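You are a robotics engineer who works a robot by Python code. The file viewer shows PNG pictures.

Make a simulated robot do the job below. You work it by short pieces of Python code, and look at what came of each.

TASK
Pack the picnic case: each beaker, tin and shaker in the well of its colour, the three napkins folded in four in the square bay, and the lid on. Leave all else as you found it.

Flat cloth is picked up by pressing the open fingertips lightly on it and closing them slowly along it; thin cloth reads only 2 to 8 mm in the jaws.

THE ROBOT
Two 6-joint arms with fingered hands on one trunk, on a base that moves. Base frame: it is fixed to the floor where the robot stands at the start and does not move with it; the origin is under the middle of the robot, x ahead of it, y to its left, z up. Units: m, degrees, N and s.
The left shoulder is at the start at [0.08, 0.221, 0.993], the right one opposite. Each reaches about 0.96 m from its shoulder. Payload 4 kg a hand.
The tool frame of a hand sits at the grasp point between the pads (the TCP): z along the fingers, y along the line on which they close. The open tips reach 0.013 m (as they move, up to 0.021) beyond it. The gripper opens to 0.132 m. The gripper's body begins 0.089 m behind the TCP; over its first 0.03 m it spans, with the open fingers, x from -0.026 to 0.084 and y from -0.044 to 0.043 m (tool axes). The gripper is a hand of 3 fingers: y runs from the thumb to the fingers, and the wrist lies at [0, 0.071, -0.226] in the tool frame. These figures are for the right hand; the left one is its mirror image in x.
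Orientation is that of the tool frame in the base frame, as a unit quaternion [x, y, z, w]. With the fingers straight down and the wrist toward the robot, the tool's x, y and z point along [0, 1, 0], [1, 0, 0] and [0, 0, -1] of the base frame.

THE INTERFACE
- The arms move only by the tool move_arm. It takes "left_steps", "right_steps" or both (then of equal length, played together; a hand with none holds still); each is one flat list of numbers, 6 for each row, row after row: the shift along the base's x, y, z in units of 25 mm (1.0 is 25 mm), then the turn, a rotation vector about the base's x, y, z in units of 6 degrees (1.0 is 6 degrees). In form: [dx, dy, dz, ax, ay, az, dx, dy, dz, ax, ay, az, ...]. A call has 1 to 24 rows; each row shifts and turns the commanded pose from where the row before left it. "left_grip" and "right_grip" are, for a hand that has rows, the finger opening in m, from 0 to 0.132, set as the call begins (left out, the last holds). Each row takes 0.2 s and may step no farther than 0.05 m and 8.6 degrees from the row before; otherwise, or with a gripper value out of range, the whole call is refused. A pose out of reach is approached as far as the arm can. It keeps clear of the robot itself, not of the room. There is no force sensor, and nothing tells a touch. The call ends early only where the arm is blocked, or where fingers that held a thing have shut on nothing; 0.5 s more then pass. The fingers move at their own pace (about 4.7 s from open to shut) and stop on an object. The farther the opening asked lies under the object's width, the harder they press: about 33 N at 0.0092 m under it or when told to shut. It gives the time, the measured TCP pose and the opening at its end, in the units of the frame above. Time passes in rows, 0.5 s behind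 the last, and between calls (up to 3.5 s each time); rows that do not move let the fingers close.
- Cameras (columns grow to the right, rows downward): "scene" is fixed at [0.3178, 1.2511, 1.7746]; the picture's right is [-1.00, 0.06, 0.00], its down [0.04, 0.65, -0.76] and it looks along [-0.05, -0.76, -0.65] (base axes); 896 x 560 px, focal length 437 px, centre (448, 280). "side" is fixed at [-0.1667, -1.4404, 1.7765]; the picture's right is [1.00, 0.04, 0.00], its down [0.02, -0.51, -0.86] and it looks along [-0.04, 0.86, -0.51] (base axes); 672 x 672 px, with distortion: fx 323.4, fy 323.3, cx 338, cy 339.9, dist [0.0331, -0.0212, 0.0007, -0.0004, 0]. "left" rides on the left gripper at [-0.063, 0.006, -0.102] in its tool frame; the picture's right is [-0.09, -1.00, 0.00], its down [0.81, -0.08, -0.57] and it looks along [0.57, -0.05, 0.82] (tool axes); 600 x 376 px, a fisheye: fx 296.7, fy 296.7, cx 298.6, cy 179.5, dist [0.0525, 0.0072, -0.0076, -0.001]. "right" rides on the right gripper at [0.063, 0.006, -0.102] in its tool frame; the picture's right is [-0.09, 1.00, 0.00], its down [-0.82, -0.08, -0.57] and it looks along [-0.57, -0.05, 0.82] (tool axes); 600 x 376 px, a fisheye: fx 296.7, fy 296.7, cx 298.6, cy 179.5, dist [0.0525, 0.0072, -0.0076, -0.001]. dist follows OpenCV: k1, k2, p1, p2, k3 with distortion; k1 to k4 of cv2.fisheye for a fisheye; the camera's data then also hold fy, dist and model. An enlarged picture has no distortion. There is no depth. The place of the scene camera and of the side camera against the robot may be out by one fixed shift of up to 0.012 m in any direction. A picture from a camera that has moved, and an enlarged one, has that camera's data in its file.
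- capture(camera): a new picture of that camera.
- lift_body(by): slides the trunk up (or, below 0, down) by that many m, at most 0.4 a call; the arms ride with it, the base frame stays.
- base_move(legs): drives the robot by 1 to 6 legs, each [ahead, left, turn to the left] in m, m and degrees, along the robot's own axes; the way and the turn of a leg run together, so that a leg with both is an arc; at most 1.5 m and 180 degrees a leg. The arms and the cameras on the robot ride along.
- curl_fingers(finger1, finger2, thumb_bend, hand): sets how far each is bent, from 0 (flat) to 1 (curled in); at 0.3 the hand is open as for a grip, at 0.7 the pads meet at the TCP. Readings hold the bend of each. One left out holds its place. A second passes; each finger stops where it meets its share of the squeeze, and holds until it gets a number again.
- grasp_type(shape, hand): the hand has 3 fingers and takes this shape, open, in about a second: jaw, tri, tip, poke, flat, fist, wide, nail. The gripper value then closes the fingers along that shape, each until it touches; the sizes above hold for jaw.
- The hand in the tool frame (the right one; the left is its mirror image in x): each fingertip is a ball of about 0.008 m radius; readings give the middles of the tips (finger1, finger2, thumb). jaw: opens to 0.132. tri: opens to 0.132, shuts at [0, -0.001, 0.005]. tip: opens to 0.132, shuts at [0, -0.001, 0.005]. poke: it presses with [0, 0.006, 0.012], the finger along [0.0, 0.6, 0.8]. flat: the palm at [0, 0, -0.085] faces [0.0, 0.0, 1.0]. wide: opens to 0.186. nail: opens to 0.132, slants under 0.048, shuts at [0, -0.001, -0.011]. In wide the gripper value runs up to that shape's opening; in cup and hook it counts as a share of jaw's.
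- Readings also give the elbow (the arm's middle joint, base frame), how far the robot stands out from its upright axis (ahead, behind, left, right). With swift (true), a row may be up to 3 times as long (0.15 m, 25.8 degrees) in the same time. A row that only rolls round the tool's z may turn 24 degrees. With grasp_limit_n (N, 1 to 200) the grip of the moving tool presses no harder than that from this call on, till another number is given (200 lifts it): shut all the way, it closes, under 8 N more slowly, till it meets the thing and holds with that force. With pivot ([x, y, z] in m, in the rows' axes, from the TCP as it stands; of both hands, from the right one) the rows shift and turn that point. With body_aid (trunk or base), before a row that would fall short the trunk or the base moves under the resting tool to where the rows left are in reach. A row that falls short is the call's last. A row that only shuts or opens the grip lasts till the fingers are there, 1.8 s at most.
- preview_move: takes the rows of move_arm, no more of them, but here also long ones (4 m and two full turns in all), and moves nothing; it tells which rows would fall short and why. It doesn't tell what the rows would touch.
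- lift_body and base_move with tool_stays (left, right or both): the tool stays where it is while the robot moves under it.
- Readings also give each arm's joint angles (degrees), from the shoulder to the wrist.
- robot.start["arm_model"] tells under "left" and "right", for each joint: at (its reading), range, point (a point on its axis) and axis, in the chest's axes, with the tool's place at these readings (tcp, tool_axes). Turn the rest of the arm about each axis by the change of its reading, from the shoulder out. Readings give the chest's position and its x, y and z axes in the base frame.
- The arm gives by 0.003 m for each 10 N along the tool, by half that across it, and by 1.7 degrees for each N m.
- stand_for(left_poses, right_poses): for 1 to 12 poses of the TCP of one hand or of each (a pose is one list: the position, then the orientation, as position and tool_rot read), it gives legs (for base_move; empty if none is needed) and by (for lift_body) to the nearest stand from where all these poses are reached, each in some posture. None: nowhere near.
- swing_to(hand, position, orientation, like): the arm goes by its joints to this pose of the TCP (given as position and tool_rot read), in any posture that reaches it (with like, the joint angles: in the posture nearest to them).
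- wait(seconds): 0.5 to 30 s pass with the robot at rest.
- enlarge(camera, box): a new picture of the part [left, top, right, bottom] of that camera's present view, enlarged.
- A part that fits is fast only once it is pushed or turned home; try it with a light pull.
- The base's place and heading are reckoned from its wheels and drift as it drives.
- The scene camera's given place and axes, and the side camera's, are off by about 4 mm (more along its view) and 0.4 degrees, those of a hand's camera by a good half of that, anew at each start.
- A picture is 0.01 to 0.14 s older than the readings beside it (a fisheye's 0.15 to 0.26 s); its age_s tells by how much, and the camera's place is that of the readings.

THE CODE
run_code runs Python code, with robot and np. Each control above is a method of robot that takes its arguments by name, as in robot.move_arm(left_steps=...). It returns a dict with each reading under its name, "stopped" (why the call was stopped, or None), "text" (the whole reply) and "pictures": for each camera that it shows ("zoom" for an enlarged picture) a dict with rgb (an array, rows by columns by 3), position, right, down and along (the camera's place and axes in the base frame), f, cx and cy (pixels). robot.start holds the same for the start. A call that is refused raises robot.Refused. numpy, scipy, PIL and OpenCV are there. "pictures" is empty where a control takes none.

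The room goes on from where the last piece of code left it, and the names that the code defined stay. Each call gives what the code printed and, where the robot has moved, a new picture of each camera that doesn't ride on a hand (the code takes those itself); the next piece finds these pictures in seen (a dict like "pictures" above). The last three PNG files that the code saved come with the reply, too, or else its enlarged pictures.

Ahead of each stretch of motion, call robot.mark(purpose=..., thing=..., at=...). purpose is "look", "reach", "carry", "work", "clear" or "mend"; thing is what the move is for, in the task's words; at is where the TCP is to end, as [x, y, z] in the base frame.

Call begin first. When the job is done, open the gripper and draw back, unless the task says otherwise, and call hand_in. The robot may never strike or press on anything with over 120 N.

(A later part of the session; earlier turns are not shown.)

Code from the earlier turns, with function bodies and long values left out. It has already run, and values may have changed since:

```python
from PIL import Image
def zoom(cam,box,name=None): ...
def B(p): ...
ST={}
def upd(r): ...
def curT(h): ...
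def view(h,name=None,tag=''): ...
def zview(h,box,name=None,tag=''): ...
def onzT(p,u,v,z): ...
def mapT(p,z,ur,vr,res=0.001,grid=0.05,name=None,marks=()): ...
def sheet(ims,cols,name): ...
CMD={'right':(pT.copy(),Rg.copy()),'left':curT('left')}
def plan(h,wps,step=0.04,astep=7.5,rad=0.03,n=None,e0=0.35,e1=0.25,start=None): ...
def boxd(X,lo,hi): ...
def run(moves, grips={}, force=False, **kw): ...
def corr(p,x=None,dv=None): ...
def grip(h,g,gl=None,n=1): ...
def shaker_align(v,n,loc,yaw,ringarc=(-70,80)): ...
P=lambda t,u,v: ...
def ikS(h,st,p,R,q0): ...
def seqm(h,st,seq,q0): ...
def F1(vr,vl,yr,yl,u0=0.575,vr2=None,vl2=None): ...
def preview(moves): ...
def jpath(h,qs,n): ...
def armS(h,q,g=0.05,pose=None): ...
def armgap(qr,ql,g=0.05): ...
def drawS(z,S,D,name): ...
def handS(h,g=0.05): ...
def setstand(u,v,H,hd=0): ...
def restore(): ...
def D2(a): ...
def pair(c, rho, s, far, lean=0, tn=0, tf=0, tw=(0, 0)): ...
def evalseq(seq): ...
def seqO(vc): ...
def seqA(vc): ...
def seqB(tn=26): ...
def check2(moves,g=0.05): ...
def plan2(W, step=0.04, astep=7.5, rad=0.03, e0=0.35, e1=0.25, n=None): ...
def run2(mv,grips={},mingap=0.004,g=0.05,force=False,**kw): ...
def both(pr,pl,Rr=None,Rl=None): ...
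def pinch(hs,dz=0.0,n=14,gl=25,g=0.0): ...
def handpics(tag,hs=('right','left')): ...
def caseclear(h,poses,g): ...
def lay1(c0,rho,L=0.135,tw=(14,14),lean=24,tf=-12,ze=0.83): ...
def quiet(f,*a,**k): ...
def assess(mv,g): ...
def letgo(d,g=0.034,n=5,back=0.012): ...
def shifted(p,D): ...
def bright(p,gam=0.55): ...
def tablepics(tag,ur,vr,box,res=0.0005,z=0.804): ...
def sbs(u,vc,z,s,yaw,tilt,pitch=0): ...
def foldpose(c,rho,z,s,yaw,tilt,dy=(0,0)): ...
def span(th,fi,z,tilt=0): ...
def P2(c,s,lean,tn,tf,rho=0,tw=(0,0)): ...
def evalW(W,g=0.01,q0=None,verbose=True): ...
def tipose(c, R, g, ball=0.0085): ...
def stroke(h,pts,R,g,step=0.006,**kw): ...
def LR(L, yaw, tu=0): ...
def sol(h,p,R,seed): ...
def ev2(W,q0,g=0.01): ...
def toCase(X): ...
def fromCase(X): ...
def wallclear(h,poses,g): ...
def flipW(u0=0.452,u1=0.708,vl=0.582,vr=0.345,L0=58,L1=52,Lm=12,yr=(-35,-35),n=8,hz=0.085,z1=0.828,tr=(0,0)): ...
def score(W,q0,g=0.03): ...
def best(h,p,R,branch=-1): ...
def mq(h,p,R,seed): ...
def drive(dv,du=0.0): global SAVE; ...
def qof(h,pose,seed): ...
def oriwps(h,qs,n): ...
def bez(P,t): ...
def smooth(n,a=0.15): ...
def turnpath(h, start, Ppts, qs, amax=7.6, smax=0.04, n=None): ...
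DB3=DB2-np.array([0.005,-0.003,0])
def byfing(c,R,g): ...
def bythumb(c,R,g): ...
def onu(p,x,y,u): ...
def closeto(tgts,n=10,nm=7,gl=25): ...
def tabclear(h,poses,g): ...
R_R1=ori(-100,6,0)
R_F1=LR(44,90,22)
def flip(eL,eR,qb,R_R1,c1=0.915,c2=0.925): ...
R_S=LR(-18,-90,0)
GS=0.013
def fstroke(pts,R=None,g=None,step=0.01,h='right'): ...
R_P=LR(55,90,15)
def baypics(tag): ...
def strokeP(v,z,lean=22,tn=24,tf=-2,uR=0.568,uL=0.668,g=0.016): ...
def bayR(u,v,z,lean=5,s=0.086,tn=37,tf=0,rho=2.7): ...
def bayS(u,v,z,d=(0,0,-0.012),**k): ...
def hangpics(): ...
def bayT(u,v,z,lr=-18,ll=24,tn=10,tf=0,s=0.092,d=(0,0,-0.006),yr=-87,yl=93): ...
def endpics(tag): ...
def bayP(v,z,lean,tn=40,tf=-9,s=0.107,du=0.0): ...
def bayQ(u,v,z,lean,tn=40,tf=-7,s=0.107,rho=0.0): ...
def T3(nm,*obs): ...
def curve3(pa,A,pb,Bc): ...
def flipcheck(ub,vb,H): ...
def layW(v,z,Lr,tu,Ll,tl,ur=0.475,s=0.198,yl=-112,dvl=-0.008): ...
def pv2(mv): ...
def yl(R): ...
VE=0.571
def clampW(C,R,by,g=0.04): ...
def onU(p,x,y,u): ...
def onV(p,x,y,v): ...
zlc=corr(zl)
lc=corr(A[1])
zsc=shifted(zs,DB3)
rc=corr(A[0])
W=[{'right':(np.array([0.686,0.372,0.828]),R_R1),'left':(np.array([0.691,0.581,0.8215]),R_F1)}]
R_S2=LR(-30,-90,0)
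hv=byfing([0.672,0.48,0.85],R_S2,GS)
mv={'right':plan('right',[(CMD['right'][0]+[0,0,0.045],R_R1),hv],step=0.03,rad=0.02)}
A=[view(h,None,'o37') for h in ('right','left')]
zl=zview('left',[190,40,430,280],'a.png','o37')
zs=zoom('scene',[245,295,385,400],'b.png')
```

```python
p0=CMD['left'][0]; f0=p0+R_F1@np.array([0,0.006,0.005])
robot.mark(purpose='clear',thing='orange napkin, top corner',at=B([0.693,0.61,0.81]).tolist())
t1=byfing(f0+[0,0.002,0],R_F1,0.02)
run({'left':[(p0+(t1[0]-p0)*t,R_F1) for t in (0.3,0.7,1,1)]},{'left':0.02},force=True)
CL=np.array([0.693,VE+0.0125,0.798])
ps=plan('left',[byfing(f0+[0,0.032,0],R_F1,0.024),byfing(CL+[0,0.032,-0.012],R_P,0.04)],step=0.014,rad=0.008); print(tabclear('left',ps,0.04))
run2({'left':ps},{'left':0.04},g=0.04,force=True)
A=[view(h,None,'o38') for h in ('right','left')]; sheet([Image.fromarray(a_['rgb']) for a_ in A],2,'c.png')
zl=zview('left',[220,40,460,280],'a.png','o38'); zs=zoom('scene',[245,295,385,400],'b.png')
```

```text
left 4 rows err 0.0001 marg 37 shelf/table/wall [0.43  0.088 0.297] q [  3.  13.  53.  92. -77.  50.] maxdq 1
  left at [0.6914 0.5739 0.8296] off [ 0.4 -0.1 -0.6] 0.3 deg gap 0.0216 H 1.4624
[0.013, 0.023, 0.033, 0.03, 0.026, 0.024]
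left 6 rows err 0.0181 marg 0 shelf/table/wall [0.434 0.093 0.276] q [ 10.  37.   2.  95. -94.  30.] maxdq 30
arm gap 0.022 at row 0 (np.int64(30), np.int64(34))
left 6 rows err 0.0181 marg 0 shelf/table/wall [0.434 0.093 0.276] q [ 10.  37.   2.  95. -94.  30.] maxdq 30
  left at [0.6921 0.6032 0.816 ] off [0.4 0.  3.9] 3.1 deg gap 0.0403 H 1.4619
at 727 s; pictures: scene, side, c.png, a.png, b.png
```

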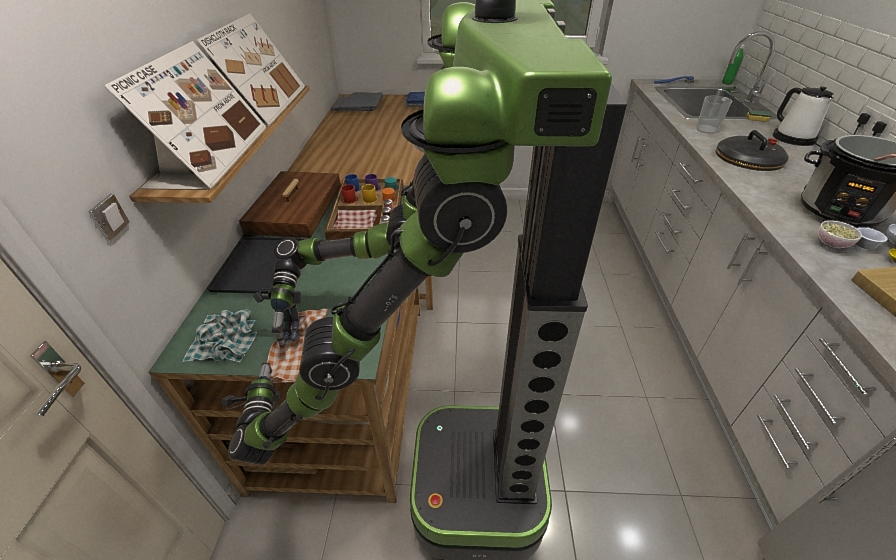

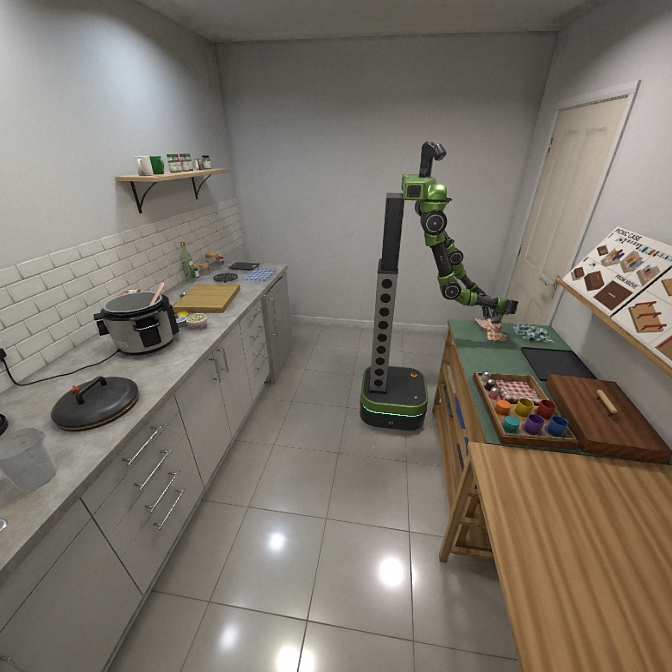

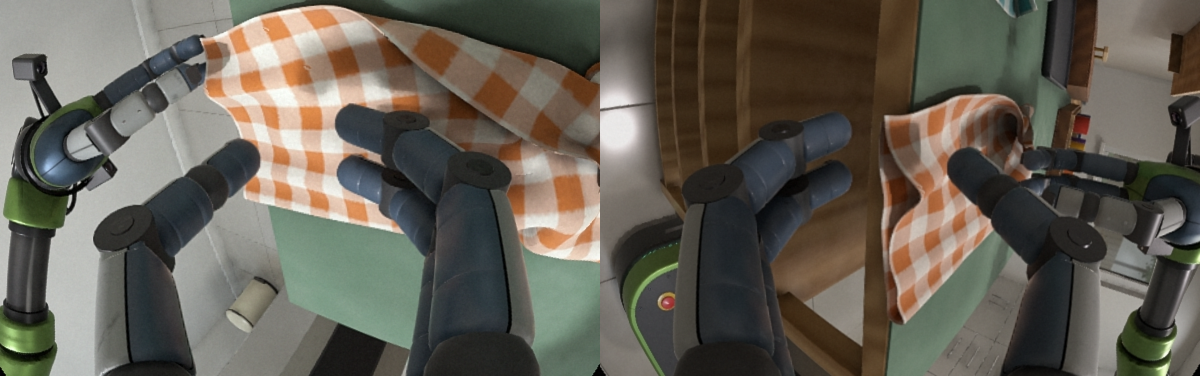

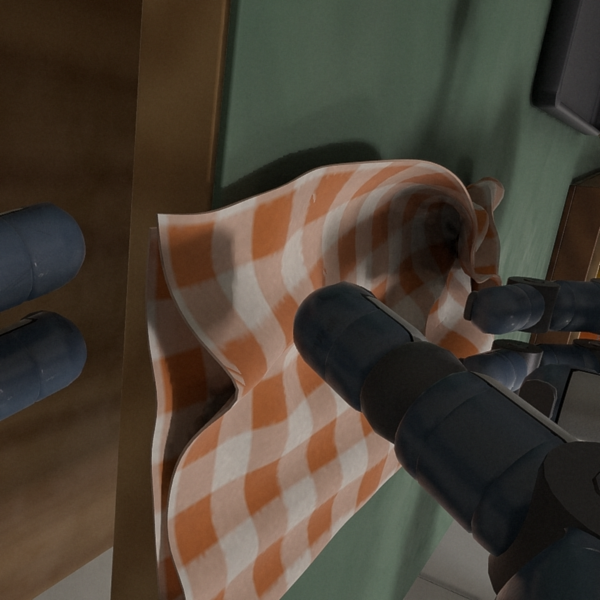

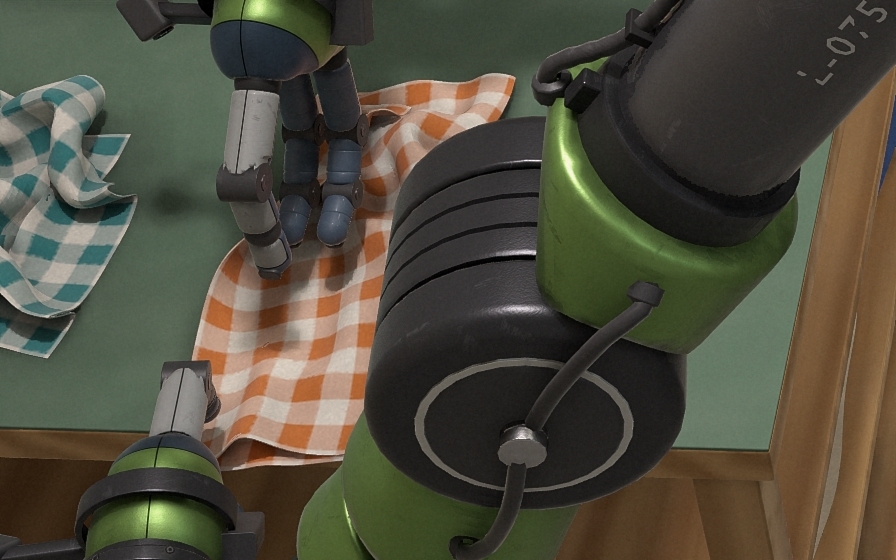

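```python
robot.mark(purpose='reach',thing='orange napkin, folded corner',at=B(byfing(CL,R_P,0.002)[0]).tolist())
upd(robot.lift_body(by=-0.052,tool_stays='both')); SAVE={k:ST[k] for k in ('chest position','chest axes')}
for h in CMD: CMD[h]=curT(h); print(h,CMD[h][0].round(4),ST[h+'_joint angles'])
zl=zview('left',[250,70,390,210],'a.png','o39'); zr=zview('right',[180,0,300,120],'b.png','o39'); zs=zoom('scene',[255,340,325,392],'c.png')
A=[view(h,None,'o39') for h in ('right','left')]
```

```text
right [0.6714 0.4916 0.8624] [-1.6, 15.1, 0.0, 75.0, 70.0, -88.0, 91.0]
left [0.6914 0.6026 0.8176] [9.3, 16.5, 0.0, 50.4, 94.3, -88.8, 56.5]
at 728 s; pictures: scene, side, a.png, b.png, c.png
```

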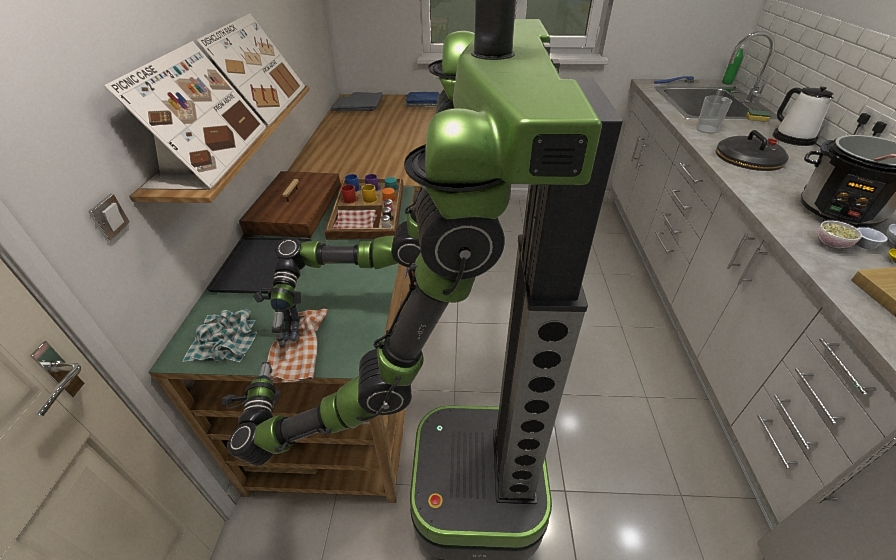

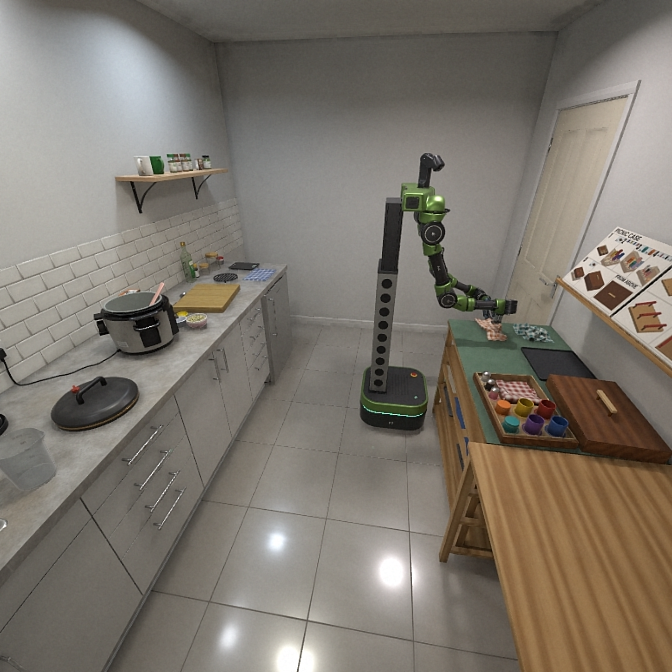

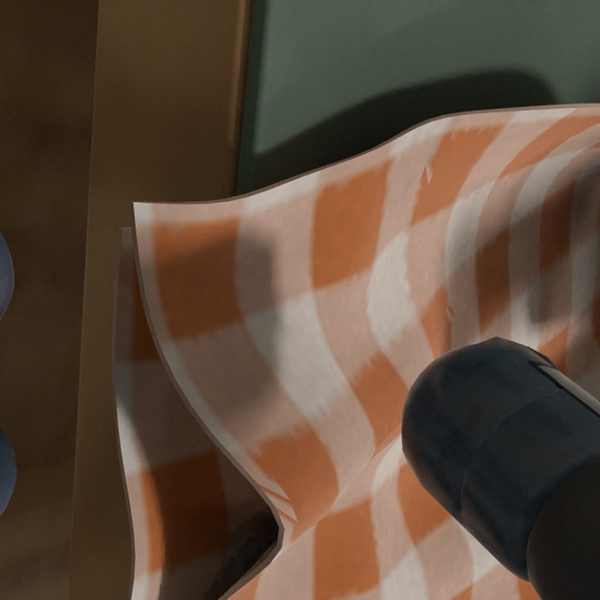

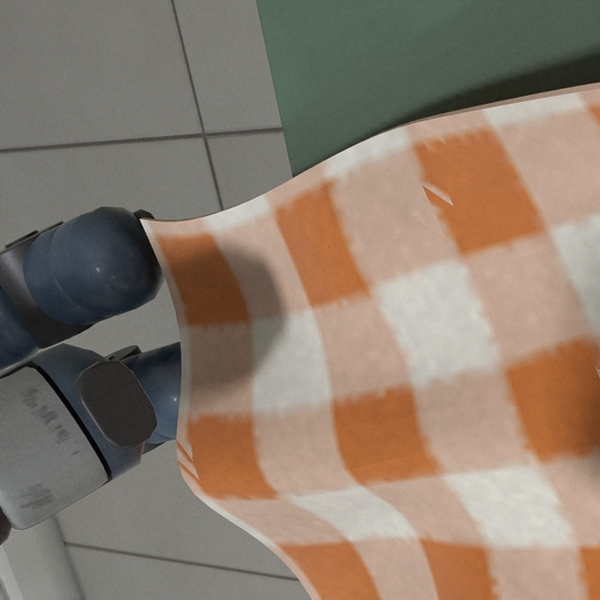

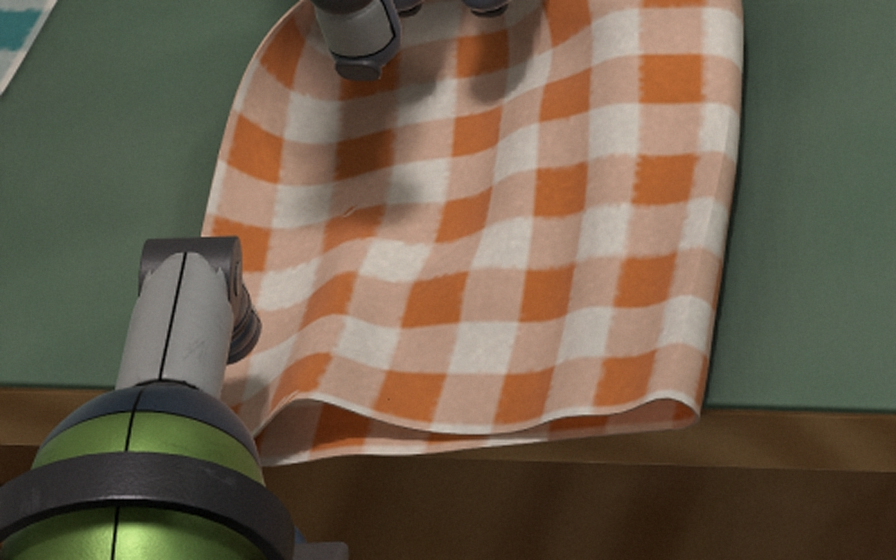

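```python
zlc=corr(zl); zrc=corr(zr); zsc=shifted(zs,DB3); lc=corr(A[1]); rc=corr(A[0])
T3('top corner',(zlc,134,203),(zrc,141,219))
T3('hump',(zlc,282,532),(zrc,186,476)); T3('hump s',(zlc,282,532),(zsc,300,399))
print('bottom corner',[onzT(zlc,121,229,z).round(4) for z in (0.802,0.799,0.796)])
print('table end',onzT(zlc,262,0,0.80).round(4),onzT(zlc,237,190,0.80).round(4),onzT(zrc,258,0,0.80).round(4),onzT(zrc,291,175,0.80).round(4))
print('top side',T3('side',(zlc,430,120),(zrc,400,126)))
m=mapT(rc,0.803,(0.55,0.75),(0.44,0.62),res=0.0003,grid=0.02,name='a.png')
m=mapT(zsc,0.803,(0.55,0.75),(0.44,0.62),res=0.0003,grid=0.02,name='b.png')
m=mapT(lc,0.803,(0.55,0.75),(0.44,0.62),res=0.0003,grid=0.02,name='c.png')
```

```text
top corner [0.712  0.5985 0.8036] [0.0018, 0.0018]
hump [0.6776 0.5881 0.8191] [0.0023, 0.0023]
hump s [0.6764 0.5852 0.8214] [0.003, 0.003]
bottom corner [array([0.7072, 0.5981, 0.802 ]), array([0.7066, 0.5944, 0.799 ]), array([0.706 , 0.5908, 0.796 ])]
table end [0.7323 0.5726 0.8   ] [0.7105 0.5741 0.8   ] [0.7388 0.5689 0.8   ] [0.7184 0.5695 0.8   ]
side [0.7223 0.5423 0.8087] [0.0019, 0.0019]
top side [0.7223 0.5423 0.8087]
at 728 s; pictures: a.png, b.png, c.png
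```

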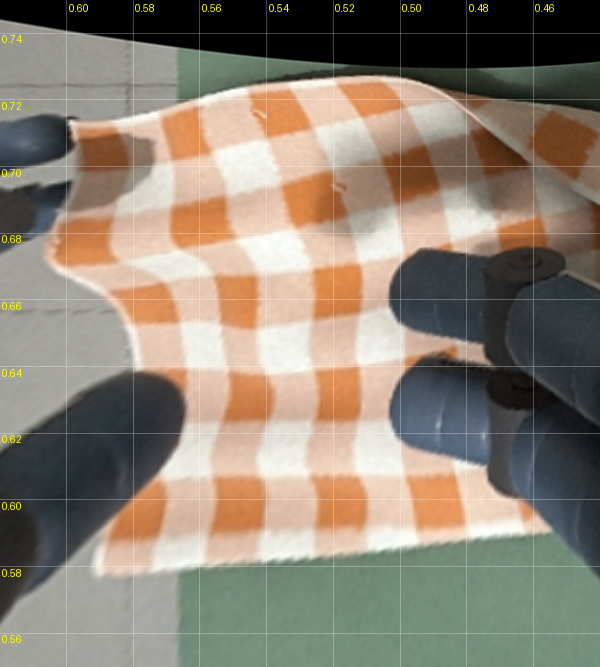

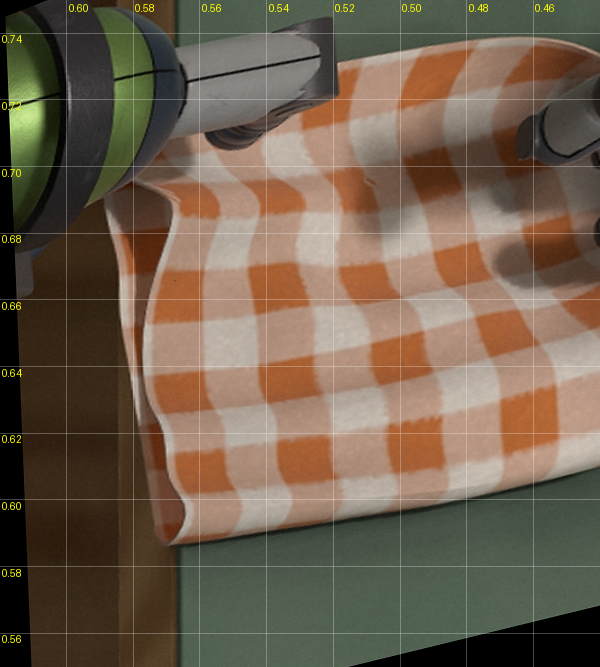

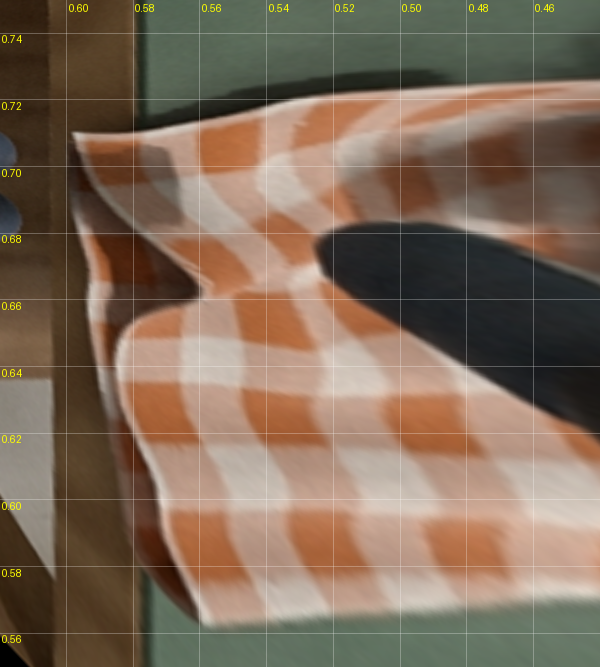

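```python
a0=np.array([0.643,0.548,0.8083]); a1=a0+[-0.0135,0.007,0]
ps=plan('right',[byfing(a0+[0,-0.003,0.025],R_S,GS),byfing(a0,R_S,GS)],step=0.018,rad=0.008)+[byfing(a0+(a1-a0)*t,R_S,GS) for t in (0,0.2,0.5,0.8,1.0)]
robot.mark(purpose='work',thing='orange napkin, smooth the top layer',at=B(ps[-1][0]).tolist())
run2({'right':ps},{'right':GS},g=0.03,force=True)
zl=zview('left',[240,60,400,340],'a.png','o40'); zs=zoom('scene',[255,340,325,392],'c.png')
A=[view(h,None,'o40') for h in ('right','left')]; sheet([Image.fromarray(a_['rgb']) for a_ in A],2,'b.png')
```

```text
right 13 rows err 0.0001 marg 28 shelf/table/wall [0.163 0.084 0.274] q [-16.  12.  77.  57. -75.  98.] maxdq 4
arm gap 0.012 at row 6 (np.int64(39), np.int64(39))
right 13 rows err 0.0001 marg 28 shelf/table/wall [0.163 0.084 0.274] q [-16.  12.  77.  57. -75.  98.] maxdq 4
  right at [0.6298 0.5676 0.8186] off [ 0.3 -0.1  0.9] 0.2 deg gap 0.0132 H 1.413
at 732 s; pictures: scene, side, a.png, c.png, b.png
```

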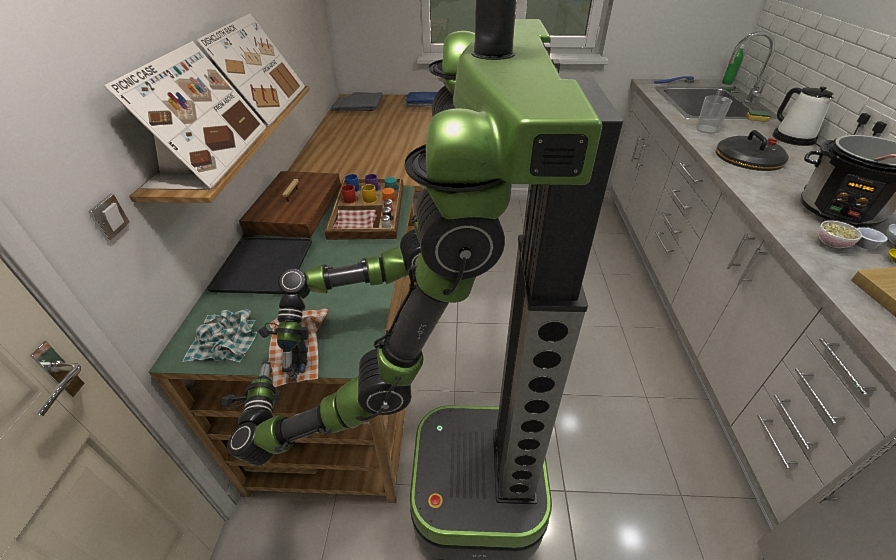

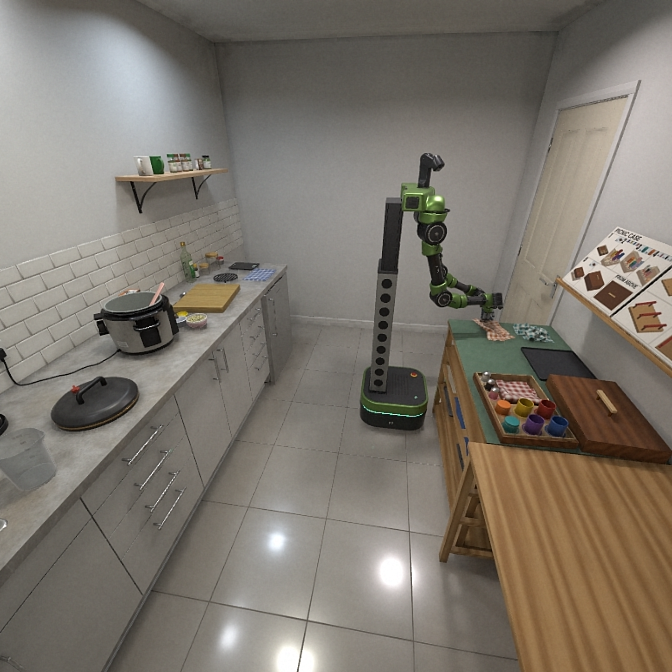

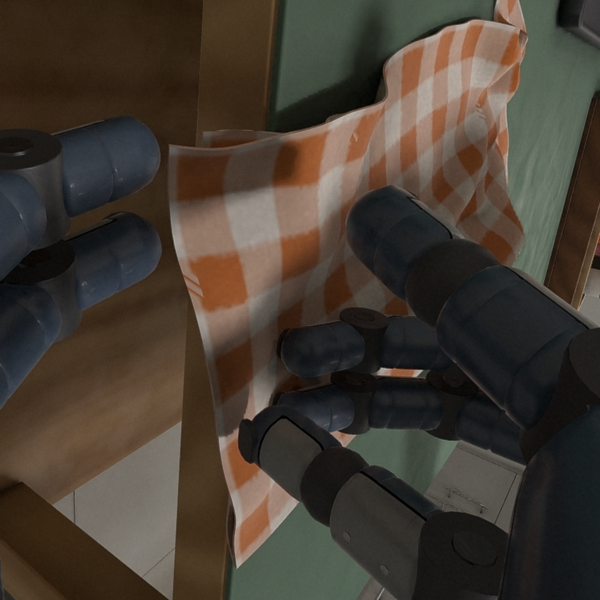

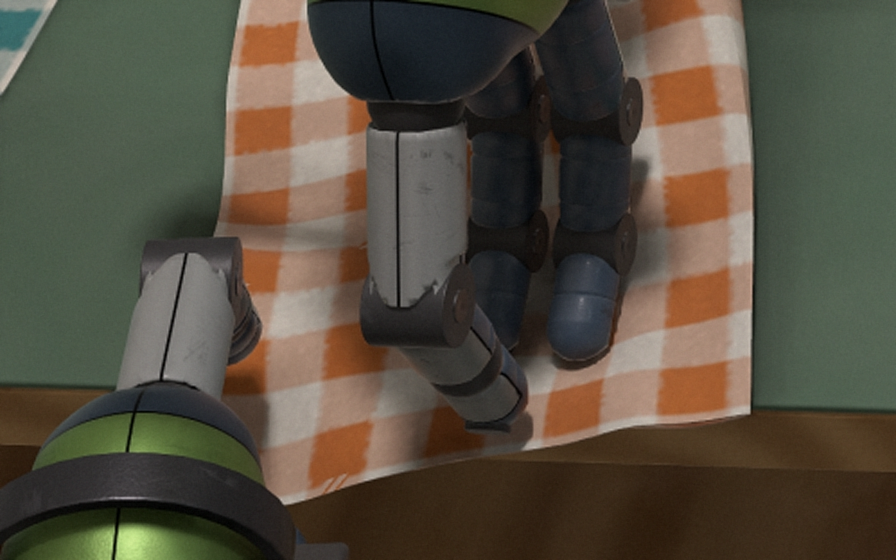

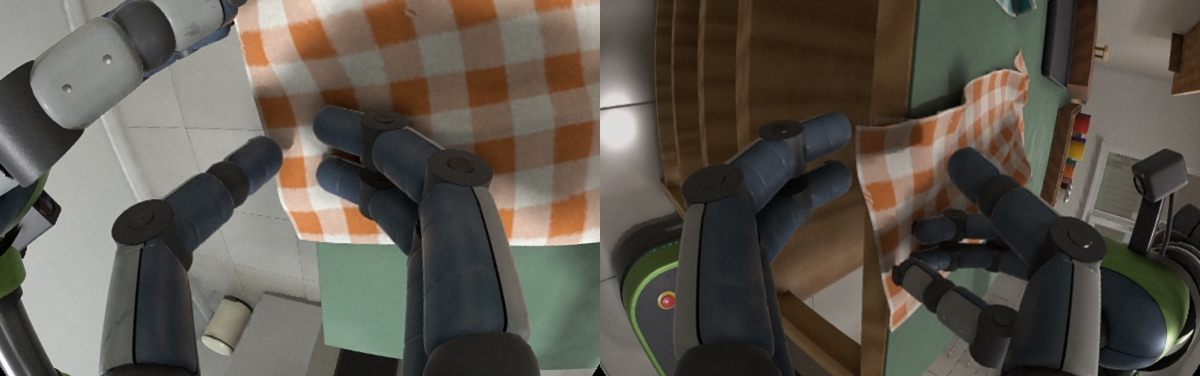

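```python
zlc=corr(zl); rc=corr(A[0]); lc=corr(A[1])
print('bottom corner',[onzT(zlc,204,132,z).round(4) for z in (0.802,0.799,0.796)])
print('top corner',[onzT(zlc,169,145,z).round(4) for z in (0.803,0.799,0.795,0.79)])
print('top hem R',[onzT(rc,*p,0.801).round(3).tolist() for p in ((238,10),(247,70),(265,135),(284,205),(299,239))],'table end',onzT(rc,318,243,0.80).round(4),onzT(rc,323,343,0.80).round(4))
zs=zoom('scene',[245,295,385,400],'b.png')
m=mapT(shifted(zs,DB3),0.803,(0.50,0.80),(0.28,0.62),res=0.0005,grid=0.05,name='a.png')
zd=zoom('side',[465,310,520,350],'c.png')
```

```text
bottom corner [array([0.7075, 0.601 , 0.802 ]), array([0.7069, 0.5975, 0.799 ]), array([0.7064, 0.5939, 0.796 ])]
top corner [array([0.7056, 0.6128, 0.803 ]), array([0.7047, 0.6086, 0.799 ]), array([0.7038, 0.6044, 0.795 ]), array([0.7027, 0.5992, 0.79  ])]
top hem R [[0.689, 0.594, 0.801], [0.664, 0.594, 0.801], [0.633, 0.591, 0.801], [0.591, 0.586, 0.801], [0.566, 0.58, 0.801]] table end [0.5637 0.5692 0.8   ] [0.4201 0.5711 0.8   ]
at 732 s; pictures: b.png, a.png, c.png
```

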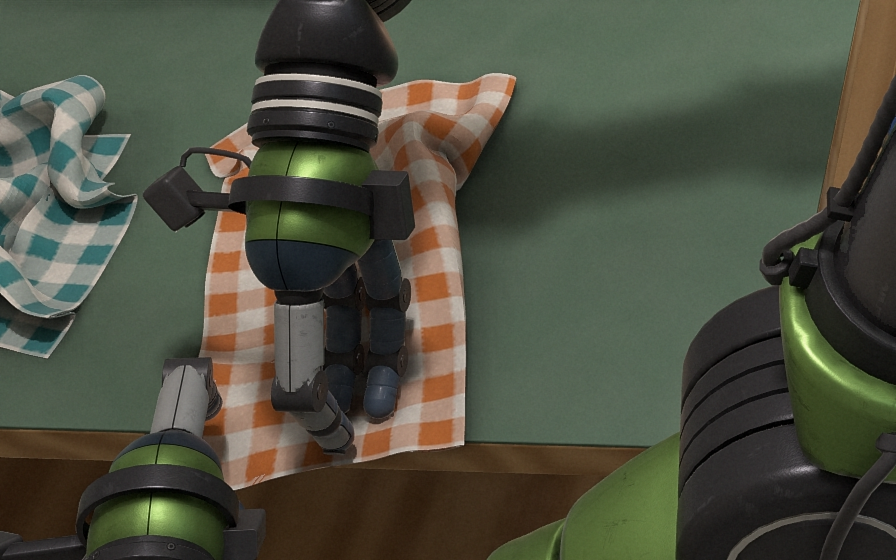

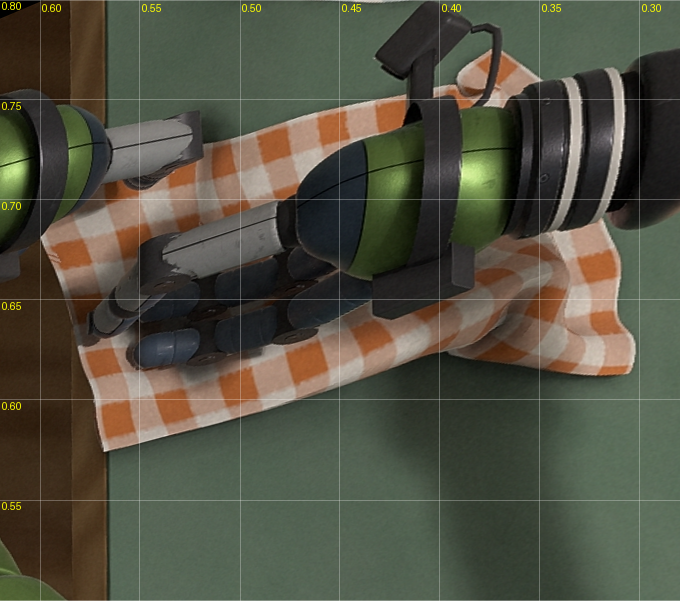

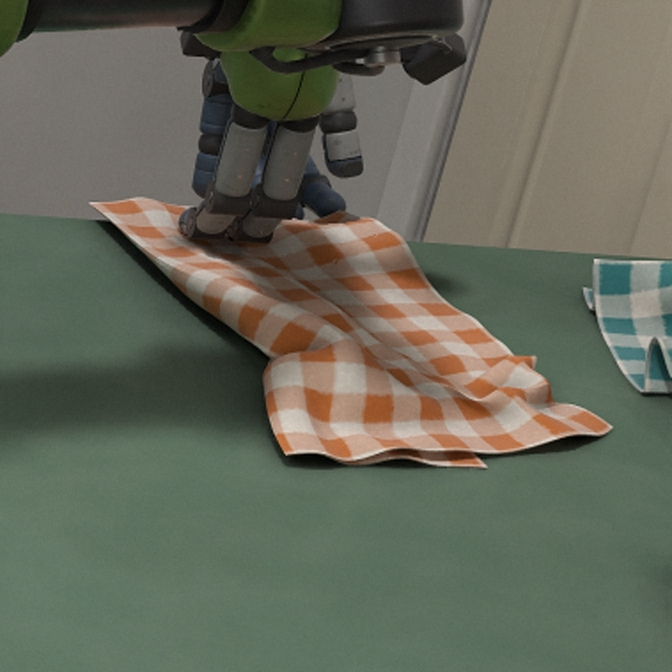

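```python
a0=np.array([0.594,0.541,0.8078]); a1=a0+[0.0,0.017,0]
ps=plan('right',[(CMD['right'][0]+[0,0,0.018],R_S),byfing(a0+[0,0,0.018],R_S,GS),byfing(a0,R_S,GS)],step=0.018,rad=0.008)+[byfing(a0+(a1-a0)*t,R_S,GS) for t in (0,0.2,0.5,0.8,1.0)]
robot.mark(purpose='work',thing='orange napkin, fold end out over the table end',at=B(ps[-1][0]).tolist())
run2({'right':ps},{},g=0.03,force=True)
zl=zview('left',[240,60,400,340],'a.png','o41'); zs=zoom('scene',[255,340,335,400],'c.png')
A=[view(h,None,'o41') for h in ('right','left')]; sheet([Image.fromarray(a_['rgb']) for a_ in A],2,'b.png')
```

```text
right 11 rows err 0.0001 marg 37 shelf/table/wall [0.194 0.084 0.313] q [-18.   6.  84.  57. -75. 101.] maxdq 4
arm gap 0.021 at row 0 (np.int64(39), np.int64(39))
right 11 rows err 0.0001 marg 37 shelf/table/wall [0.194 0.084 0.313] q [-18.   6.  84.  57. -75. 101.] maxdq 4
  right at [0.5938 0.5698 0.8187] off [-0.2 -0.9  1.5] 0.1 deg gap 0.0128 H 1.413
at 735 s; pictures: scene, side, a.png, c.png, b.png
```

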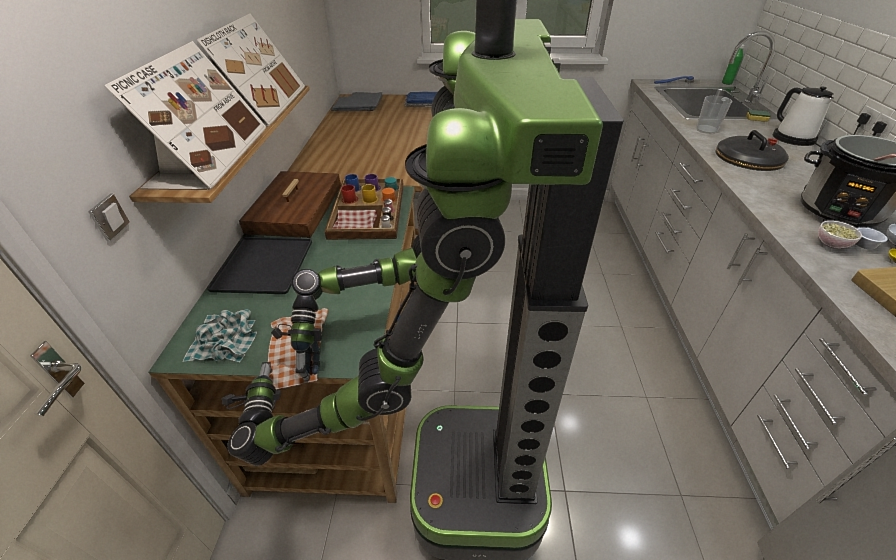

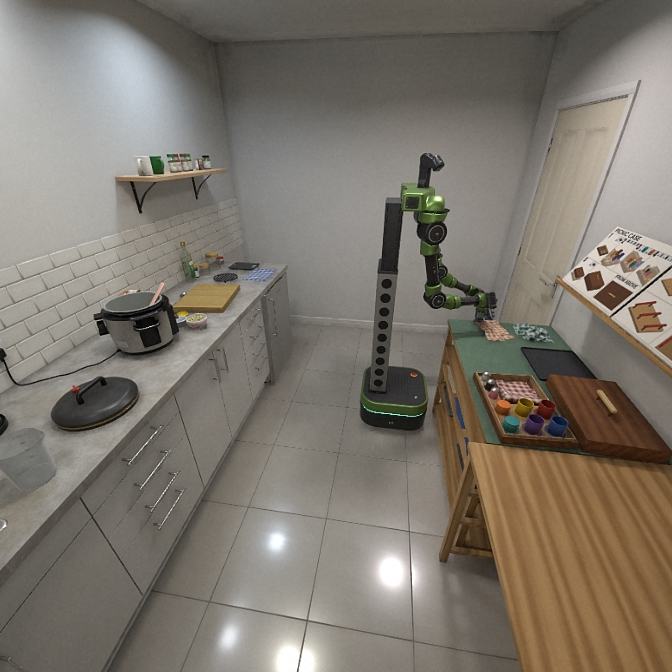

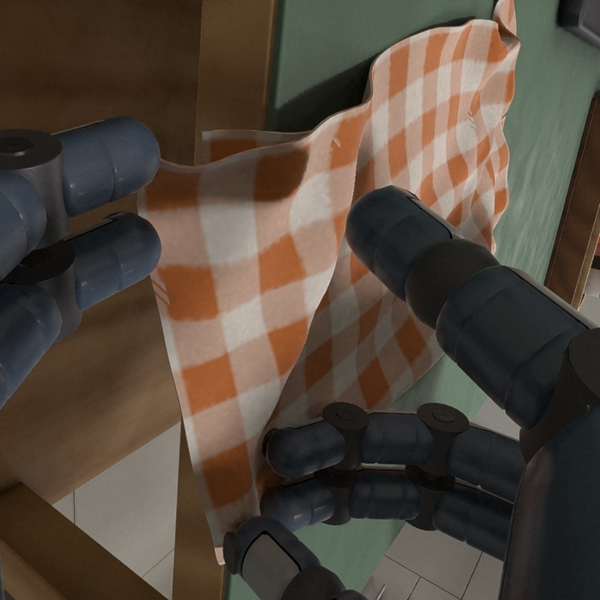

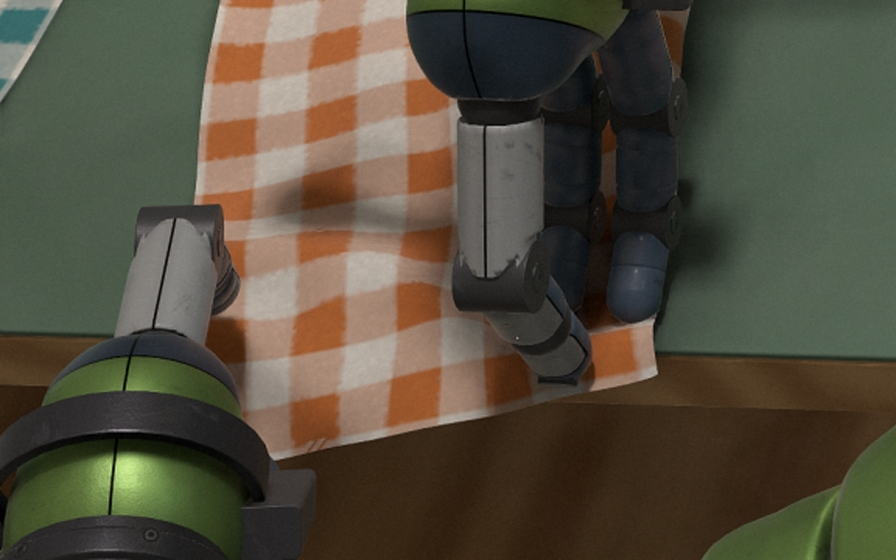

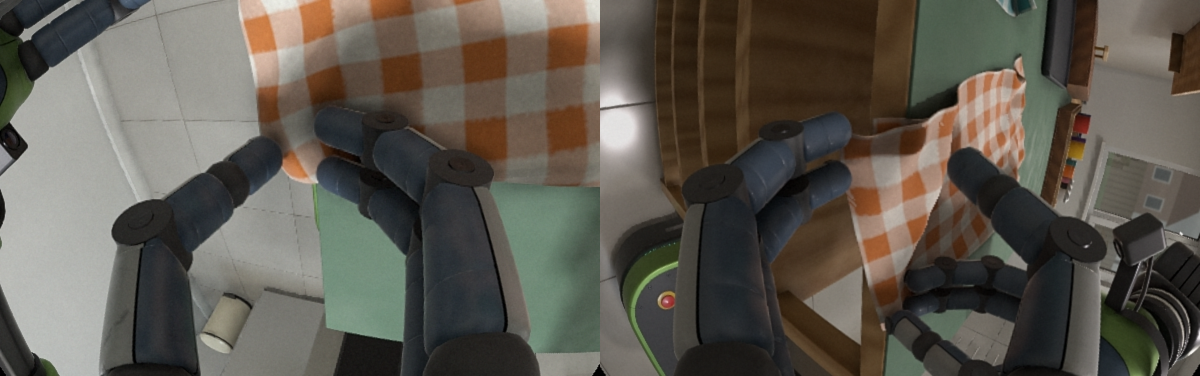

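```python
g6=0.06; a0=np.array([0.696,0.554,0.8083]); a1=a0+[0.005,-0.015,0]
W=[byfing([0.694,0.622,0.768],R_P,g6),bythumb(a0+[0,0,0.02],R_P,g6),bythumb(a0,R_P,g6)]
ps=plan('left',W,step=0.014,rad=0.006)+[bythumb(a0+(a1-a0)*t,R_P,g6) for t in (0,0.2,0.5,0.8,1.0)]
print(tabclear('left',ps,g6)); print([(p+R@np.array([0,g6/2+0.0085,0.005])).round(3).tolist() for p,R in ps][::2])
S=handS('left',g6); p,R=ps[-1]; X=p+S[:,:3]@R.T; d=boxd(X,[0.418,-1.5,0.775],[1.04,VE+0.002,0.80])-S[:,3]; k=np.argsort(d)[:5]; print(k,d[k].round(4),X[k].round(3))
gp,Q=check2({'left':ps},0.04); pv2({'left':ps})
```

```text
[0.03, 0.022, 0.018, 0.014, 0.006, 0.001, -0.003, -0.003, -0.003, -0.003, -0.003, -0.003]
[[0.693, 0.622, 0.778], [0.695, 0.609, 0.766], [0.696, 0.597, 0.754], [0.696, 0.597, 0.745], [0.697, 0.594, 0.745], [0.7, 0.585, 0.745]]
[30 31 32 33 35] [-0.0032  0.002   0.0073  0.0125  0.0177] [[0.701 0.538 0.807]
 [0.7   0.541 0.813]
 [0.698 0.544 0.818]
 [0.697 0.546 0.824]
 [0.696 0.549 0.829]]
left 12 rows err 0.0562 marg 0 shelf/table/wall [0.446 0.06  0.253] q [  5.  39.   2.  99. -91.  30.] maxdq 12
arm gap 0.037 at row 11 (np.int64(34), np.int64(61))
PV: ['left hand would fall short: row 11 (row 11: the arm is stretched; short by 0.005 m and 0.0 degrees; the last pose is in reach with the trunk moved by -0.1 m; with body_aid the robot looks for a place from which the rows are in reach)']
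at 735 s; pictures: scene, side
```

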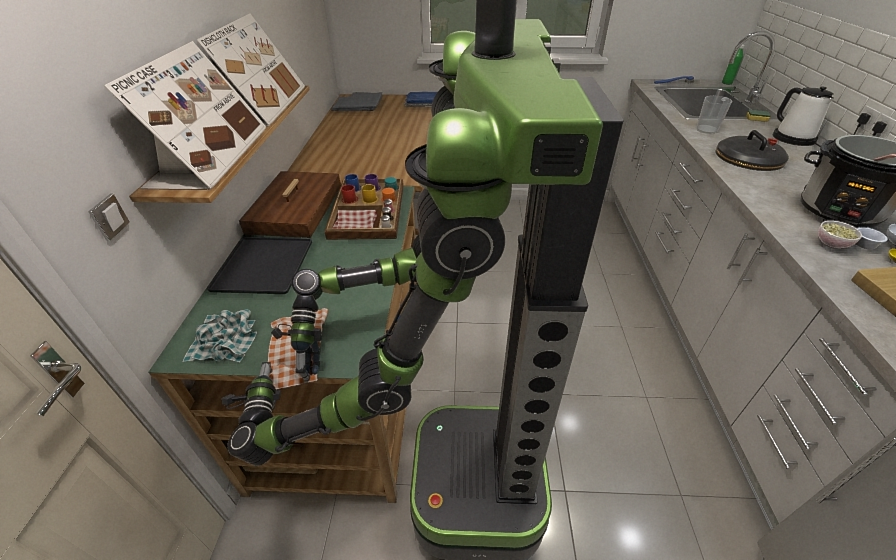

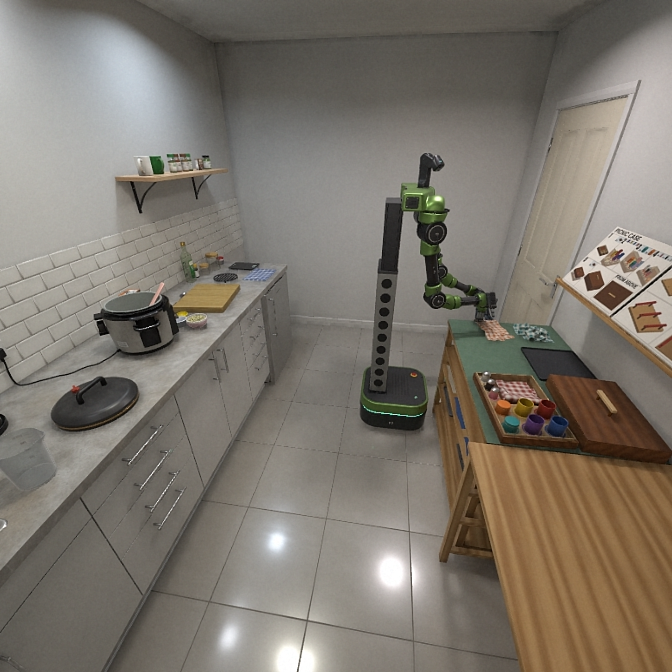

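```python
g6=0.052
for L,tu in ((50,26),(50,32),(46,28)):
    Rq=LR(L,90,tu)
    W=[byfing([0.694,0.624,0.774],LR(53,90,20),g6),bythumb(a0+[0,0,0.02],Rq,g6),bythumb(a0,Rq,g6)]
    ps=plan('left',W,step=0.014,rad=0.006)+[bythumb(a0+(a1-a0)*t,Rq,g6) for t in (0,0.2,0.5,0.8,1.0)]
    S=handS('left',g6); p,R=ps[-1]; X=p+S[:,:3]@R.T; d=boxd(X,[0.418,-1.5,0.775],[1.04,VE+0.002,0.80])-S[:,3]; print(L,tu,'fingers clr',d[:30].min().round(4),(p+R@np.array([0,g6/2+0.0085,0.005])).round(3))
    gp,Q=check2({'left':ps},0.04)
```

```text
50 26 fingers clr 0.0106 [0.701 0.583 0.755]
left 12 rows err 0.0001 marg 27 shelf/table/wall [0.46  0.046 0.288] q [  3.  15.  46. 101. -77.  43.] maxdq 4
arm gap 0.009 at row 11 (np.int64(34), np.int64(61))
50 32 fingers clr 0.0107 [0.702 0.583 0.755]
left 12 rows err 0.0001 marg 27 shelf/table/wall [0.464 0.04  0.288] q [  2.  11.  49. 105. -73.  38.] maxdq 6
arm gap 0.000 at row 11 (np.int64(33), np.int64(61))
46 28 fingers clr 0.0107 [0.701 0.586 0.758]
left 12 rows err 0.0001 marg 27 shelf/table/wall [0.454 0.046 0.288] q [  2.  11.  53.  98. -73.  45.] maxdq 8
arm gap 0.002 at row 11 (np.int64(34), np.int64(61))
at 735 s; pictures: none, as the robot has not moved
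```

```python
Rq=LR(52,90,23)
W=[byfing([0.694,0.624,0.774],LR(54,90,19),g6),bythumb(a0+[0,0,0.02],Rq,g6),bythumb(a0,Rq,g6)]
ps=plan('left',W,step=0.014,rad=0.006)+[bythumb(a0+(a1-a0)*t,Rq,g6) for t in (0,0.2,0.5,0.8,1.0)]
gp,Q=check2({'left':ps},0.04)
robot.mark(purpose='work',thing='orange napkin, line up the top corner',at=B(ps[-1][0]).tolist())
if pv2({'left':ps}): run2({'left':ps},{'left':g6},g=0.04,force=True)
print(ST['left_fingertips'])
zl=zview('left',[240,60,460,340],'a.png','o42'); zs=zoom('scene',[255,340,335,400],'c.png')
A=[view(h,None,'o42') for h in ('right','left')]; sheet([Image.fromarray(a_['rgb']) for a_ in A],2,'b.png')
```

```text
left 12 rows err 0.0001 marg 26 shelf/table/wall [0.461 0.048 0.287] q [  3.  18.  40. 101. -81.  43.] maxdq 4
arm gap 0.016 at row 11 (np.int64(34), np.int64(61))
PV: ['every row is in reach']
left 12 rows err 0.0001 marg 26 shelf/table/wall [0.461 0.048 0.287] q [  3.  18.  40. 101. -81.  43.] maxdq 4
arm gap 0.016 at row 11 (np.int64(34), np.int64(61))
left 12 rows err 0.0001 marg 26 shelf/table/wall [0.461 0.048 0.287] q [  3.  18.  40. 101. -81.  43.] maxdq 4
  left at [0.6986 0.5639 0.7839] off [-0.9  0.8  0.5] 0.4 deg gap 0.051 H 1.4108
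[[-0.012, 0.0338, 0.0048], [0.0119, 0.0323, 0.0047], [-0.0002, -0.0356, 0.0052]]
at 738 s; pictures: scene, side, a.png, c.png, b.png
```

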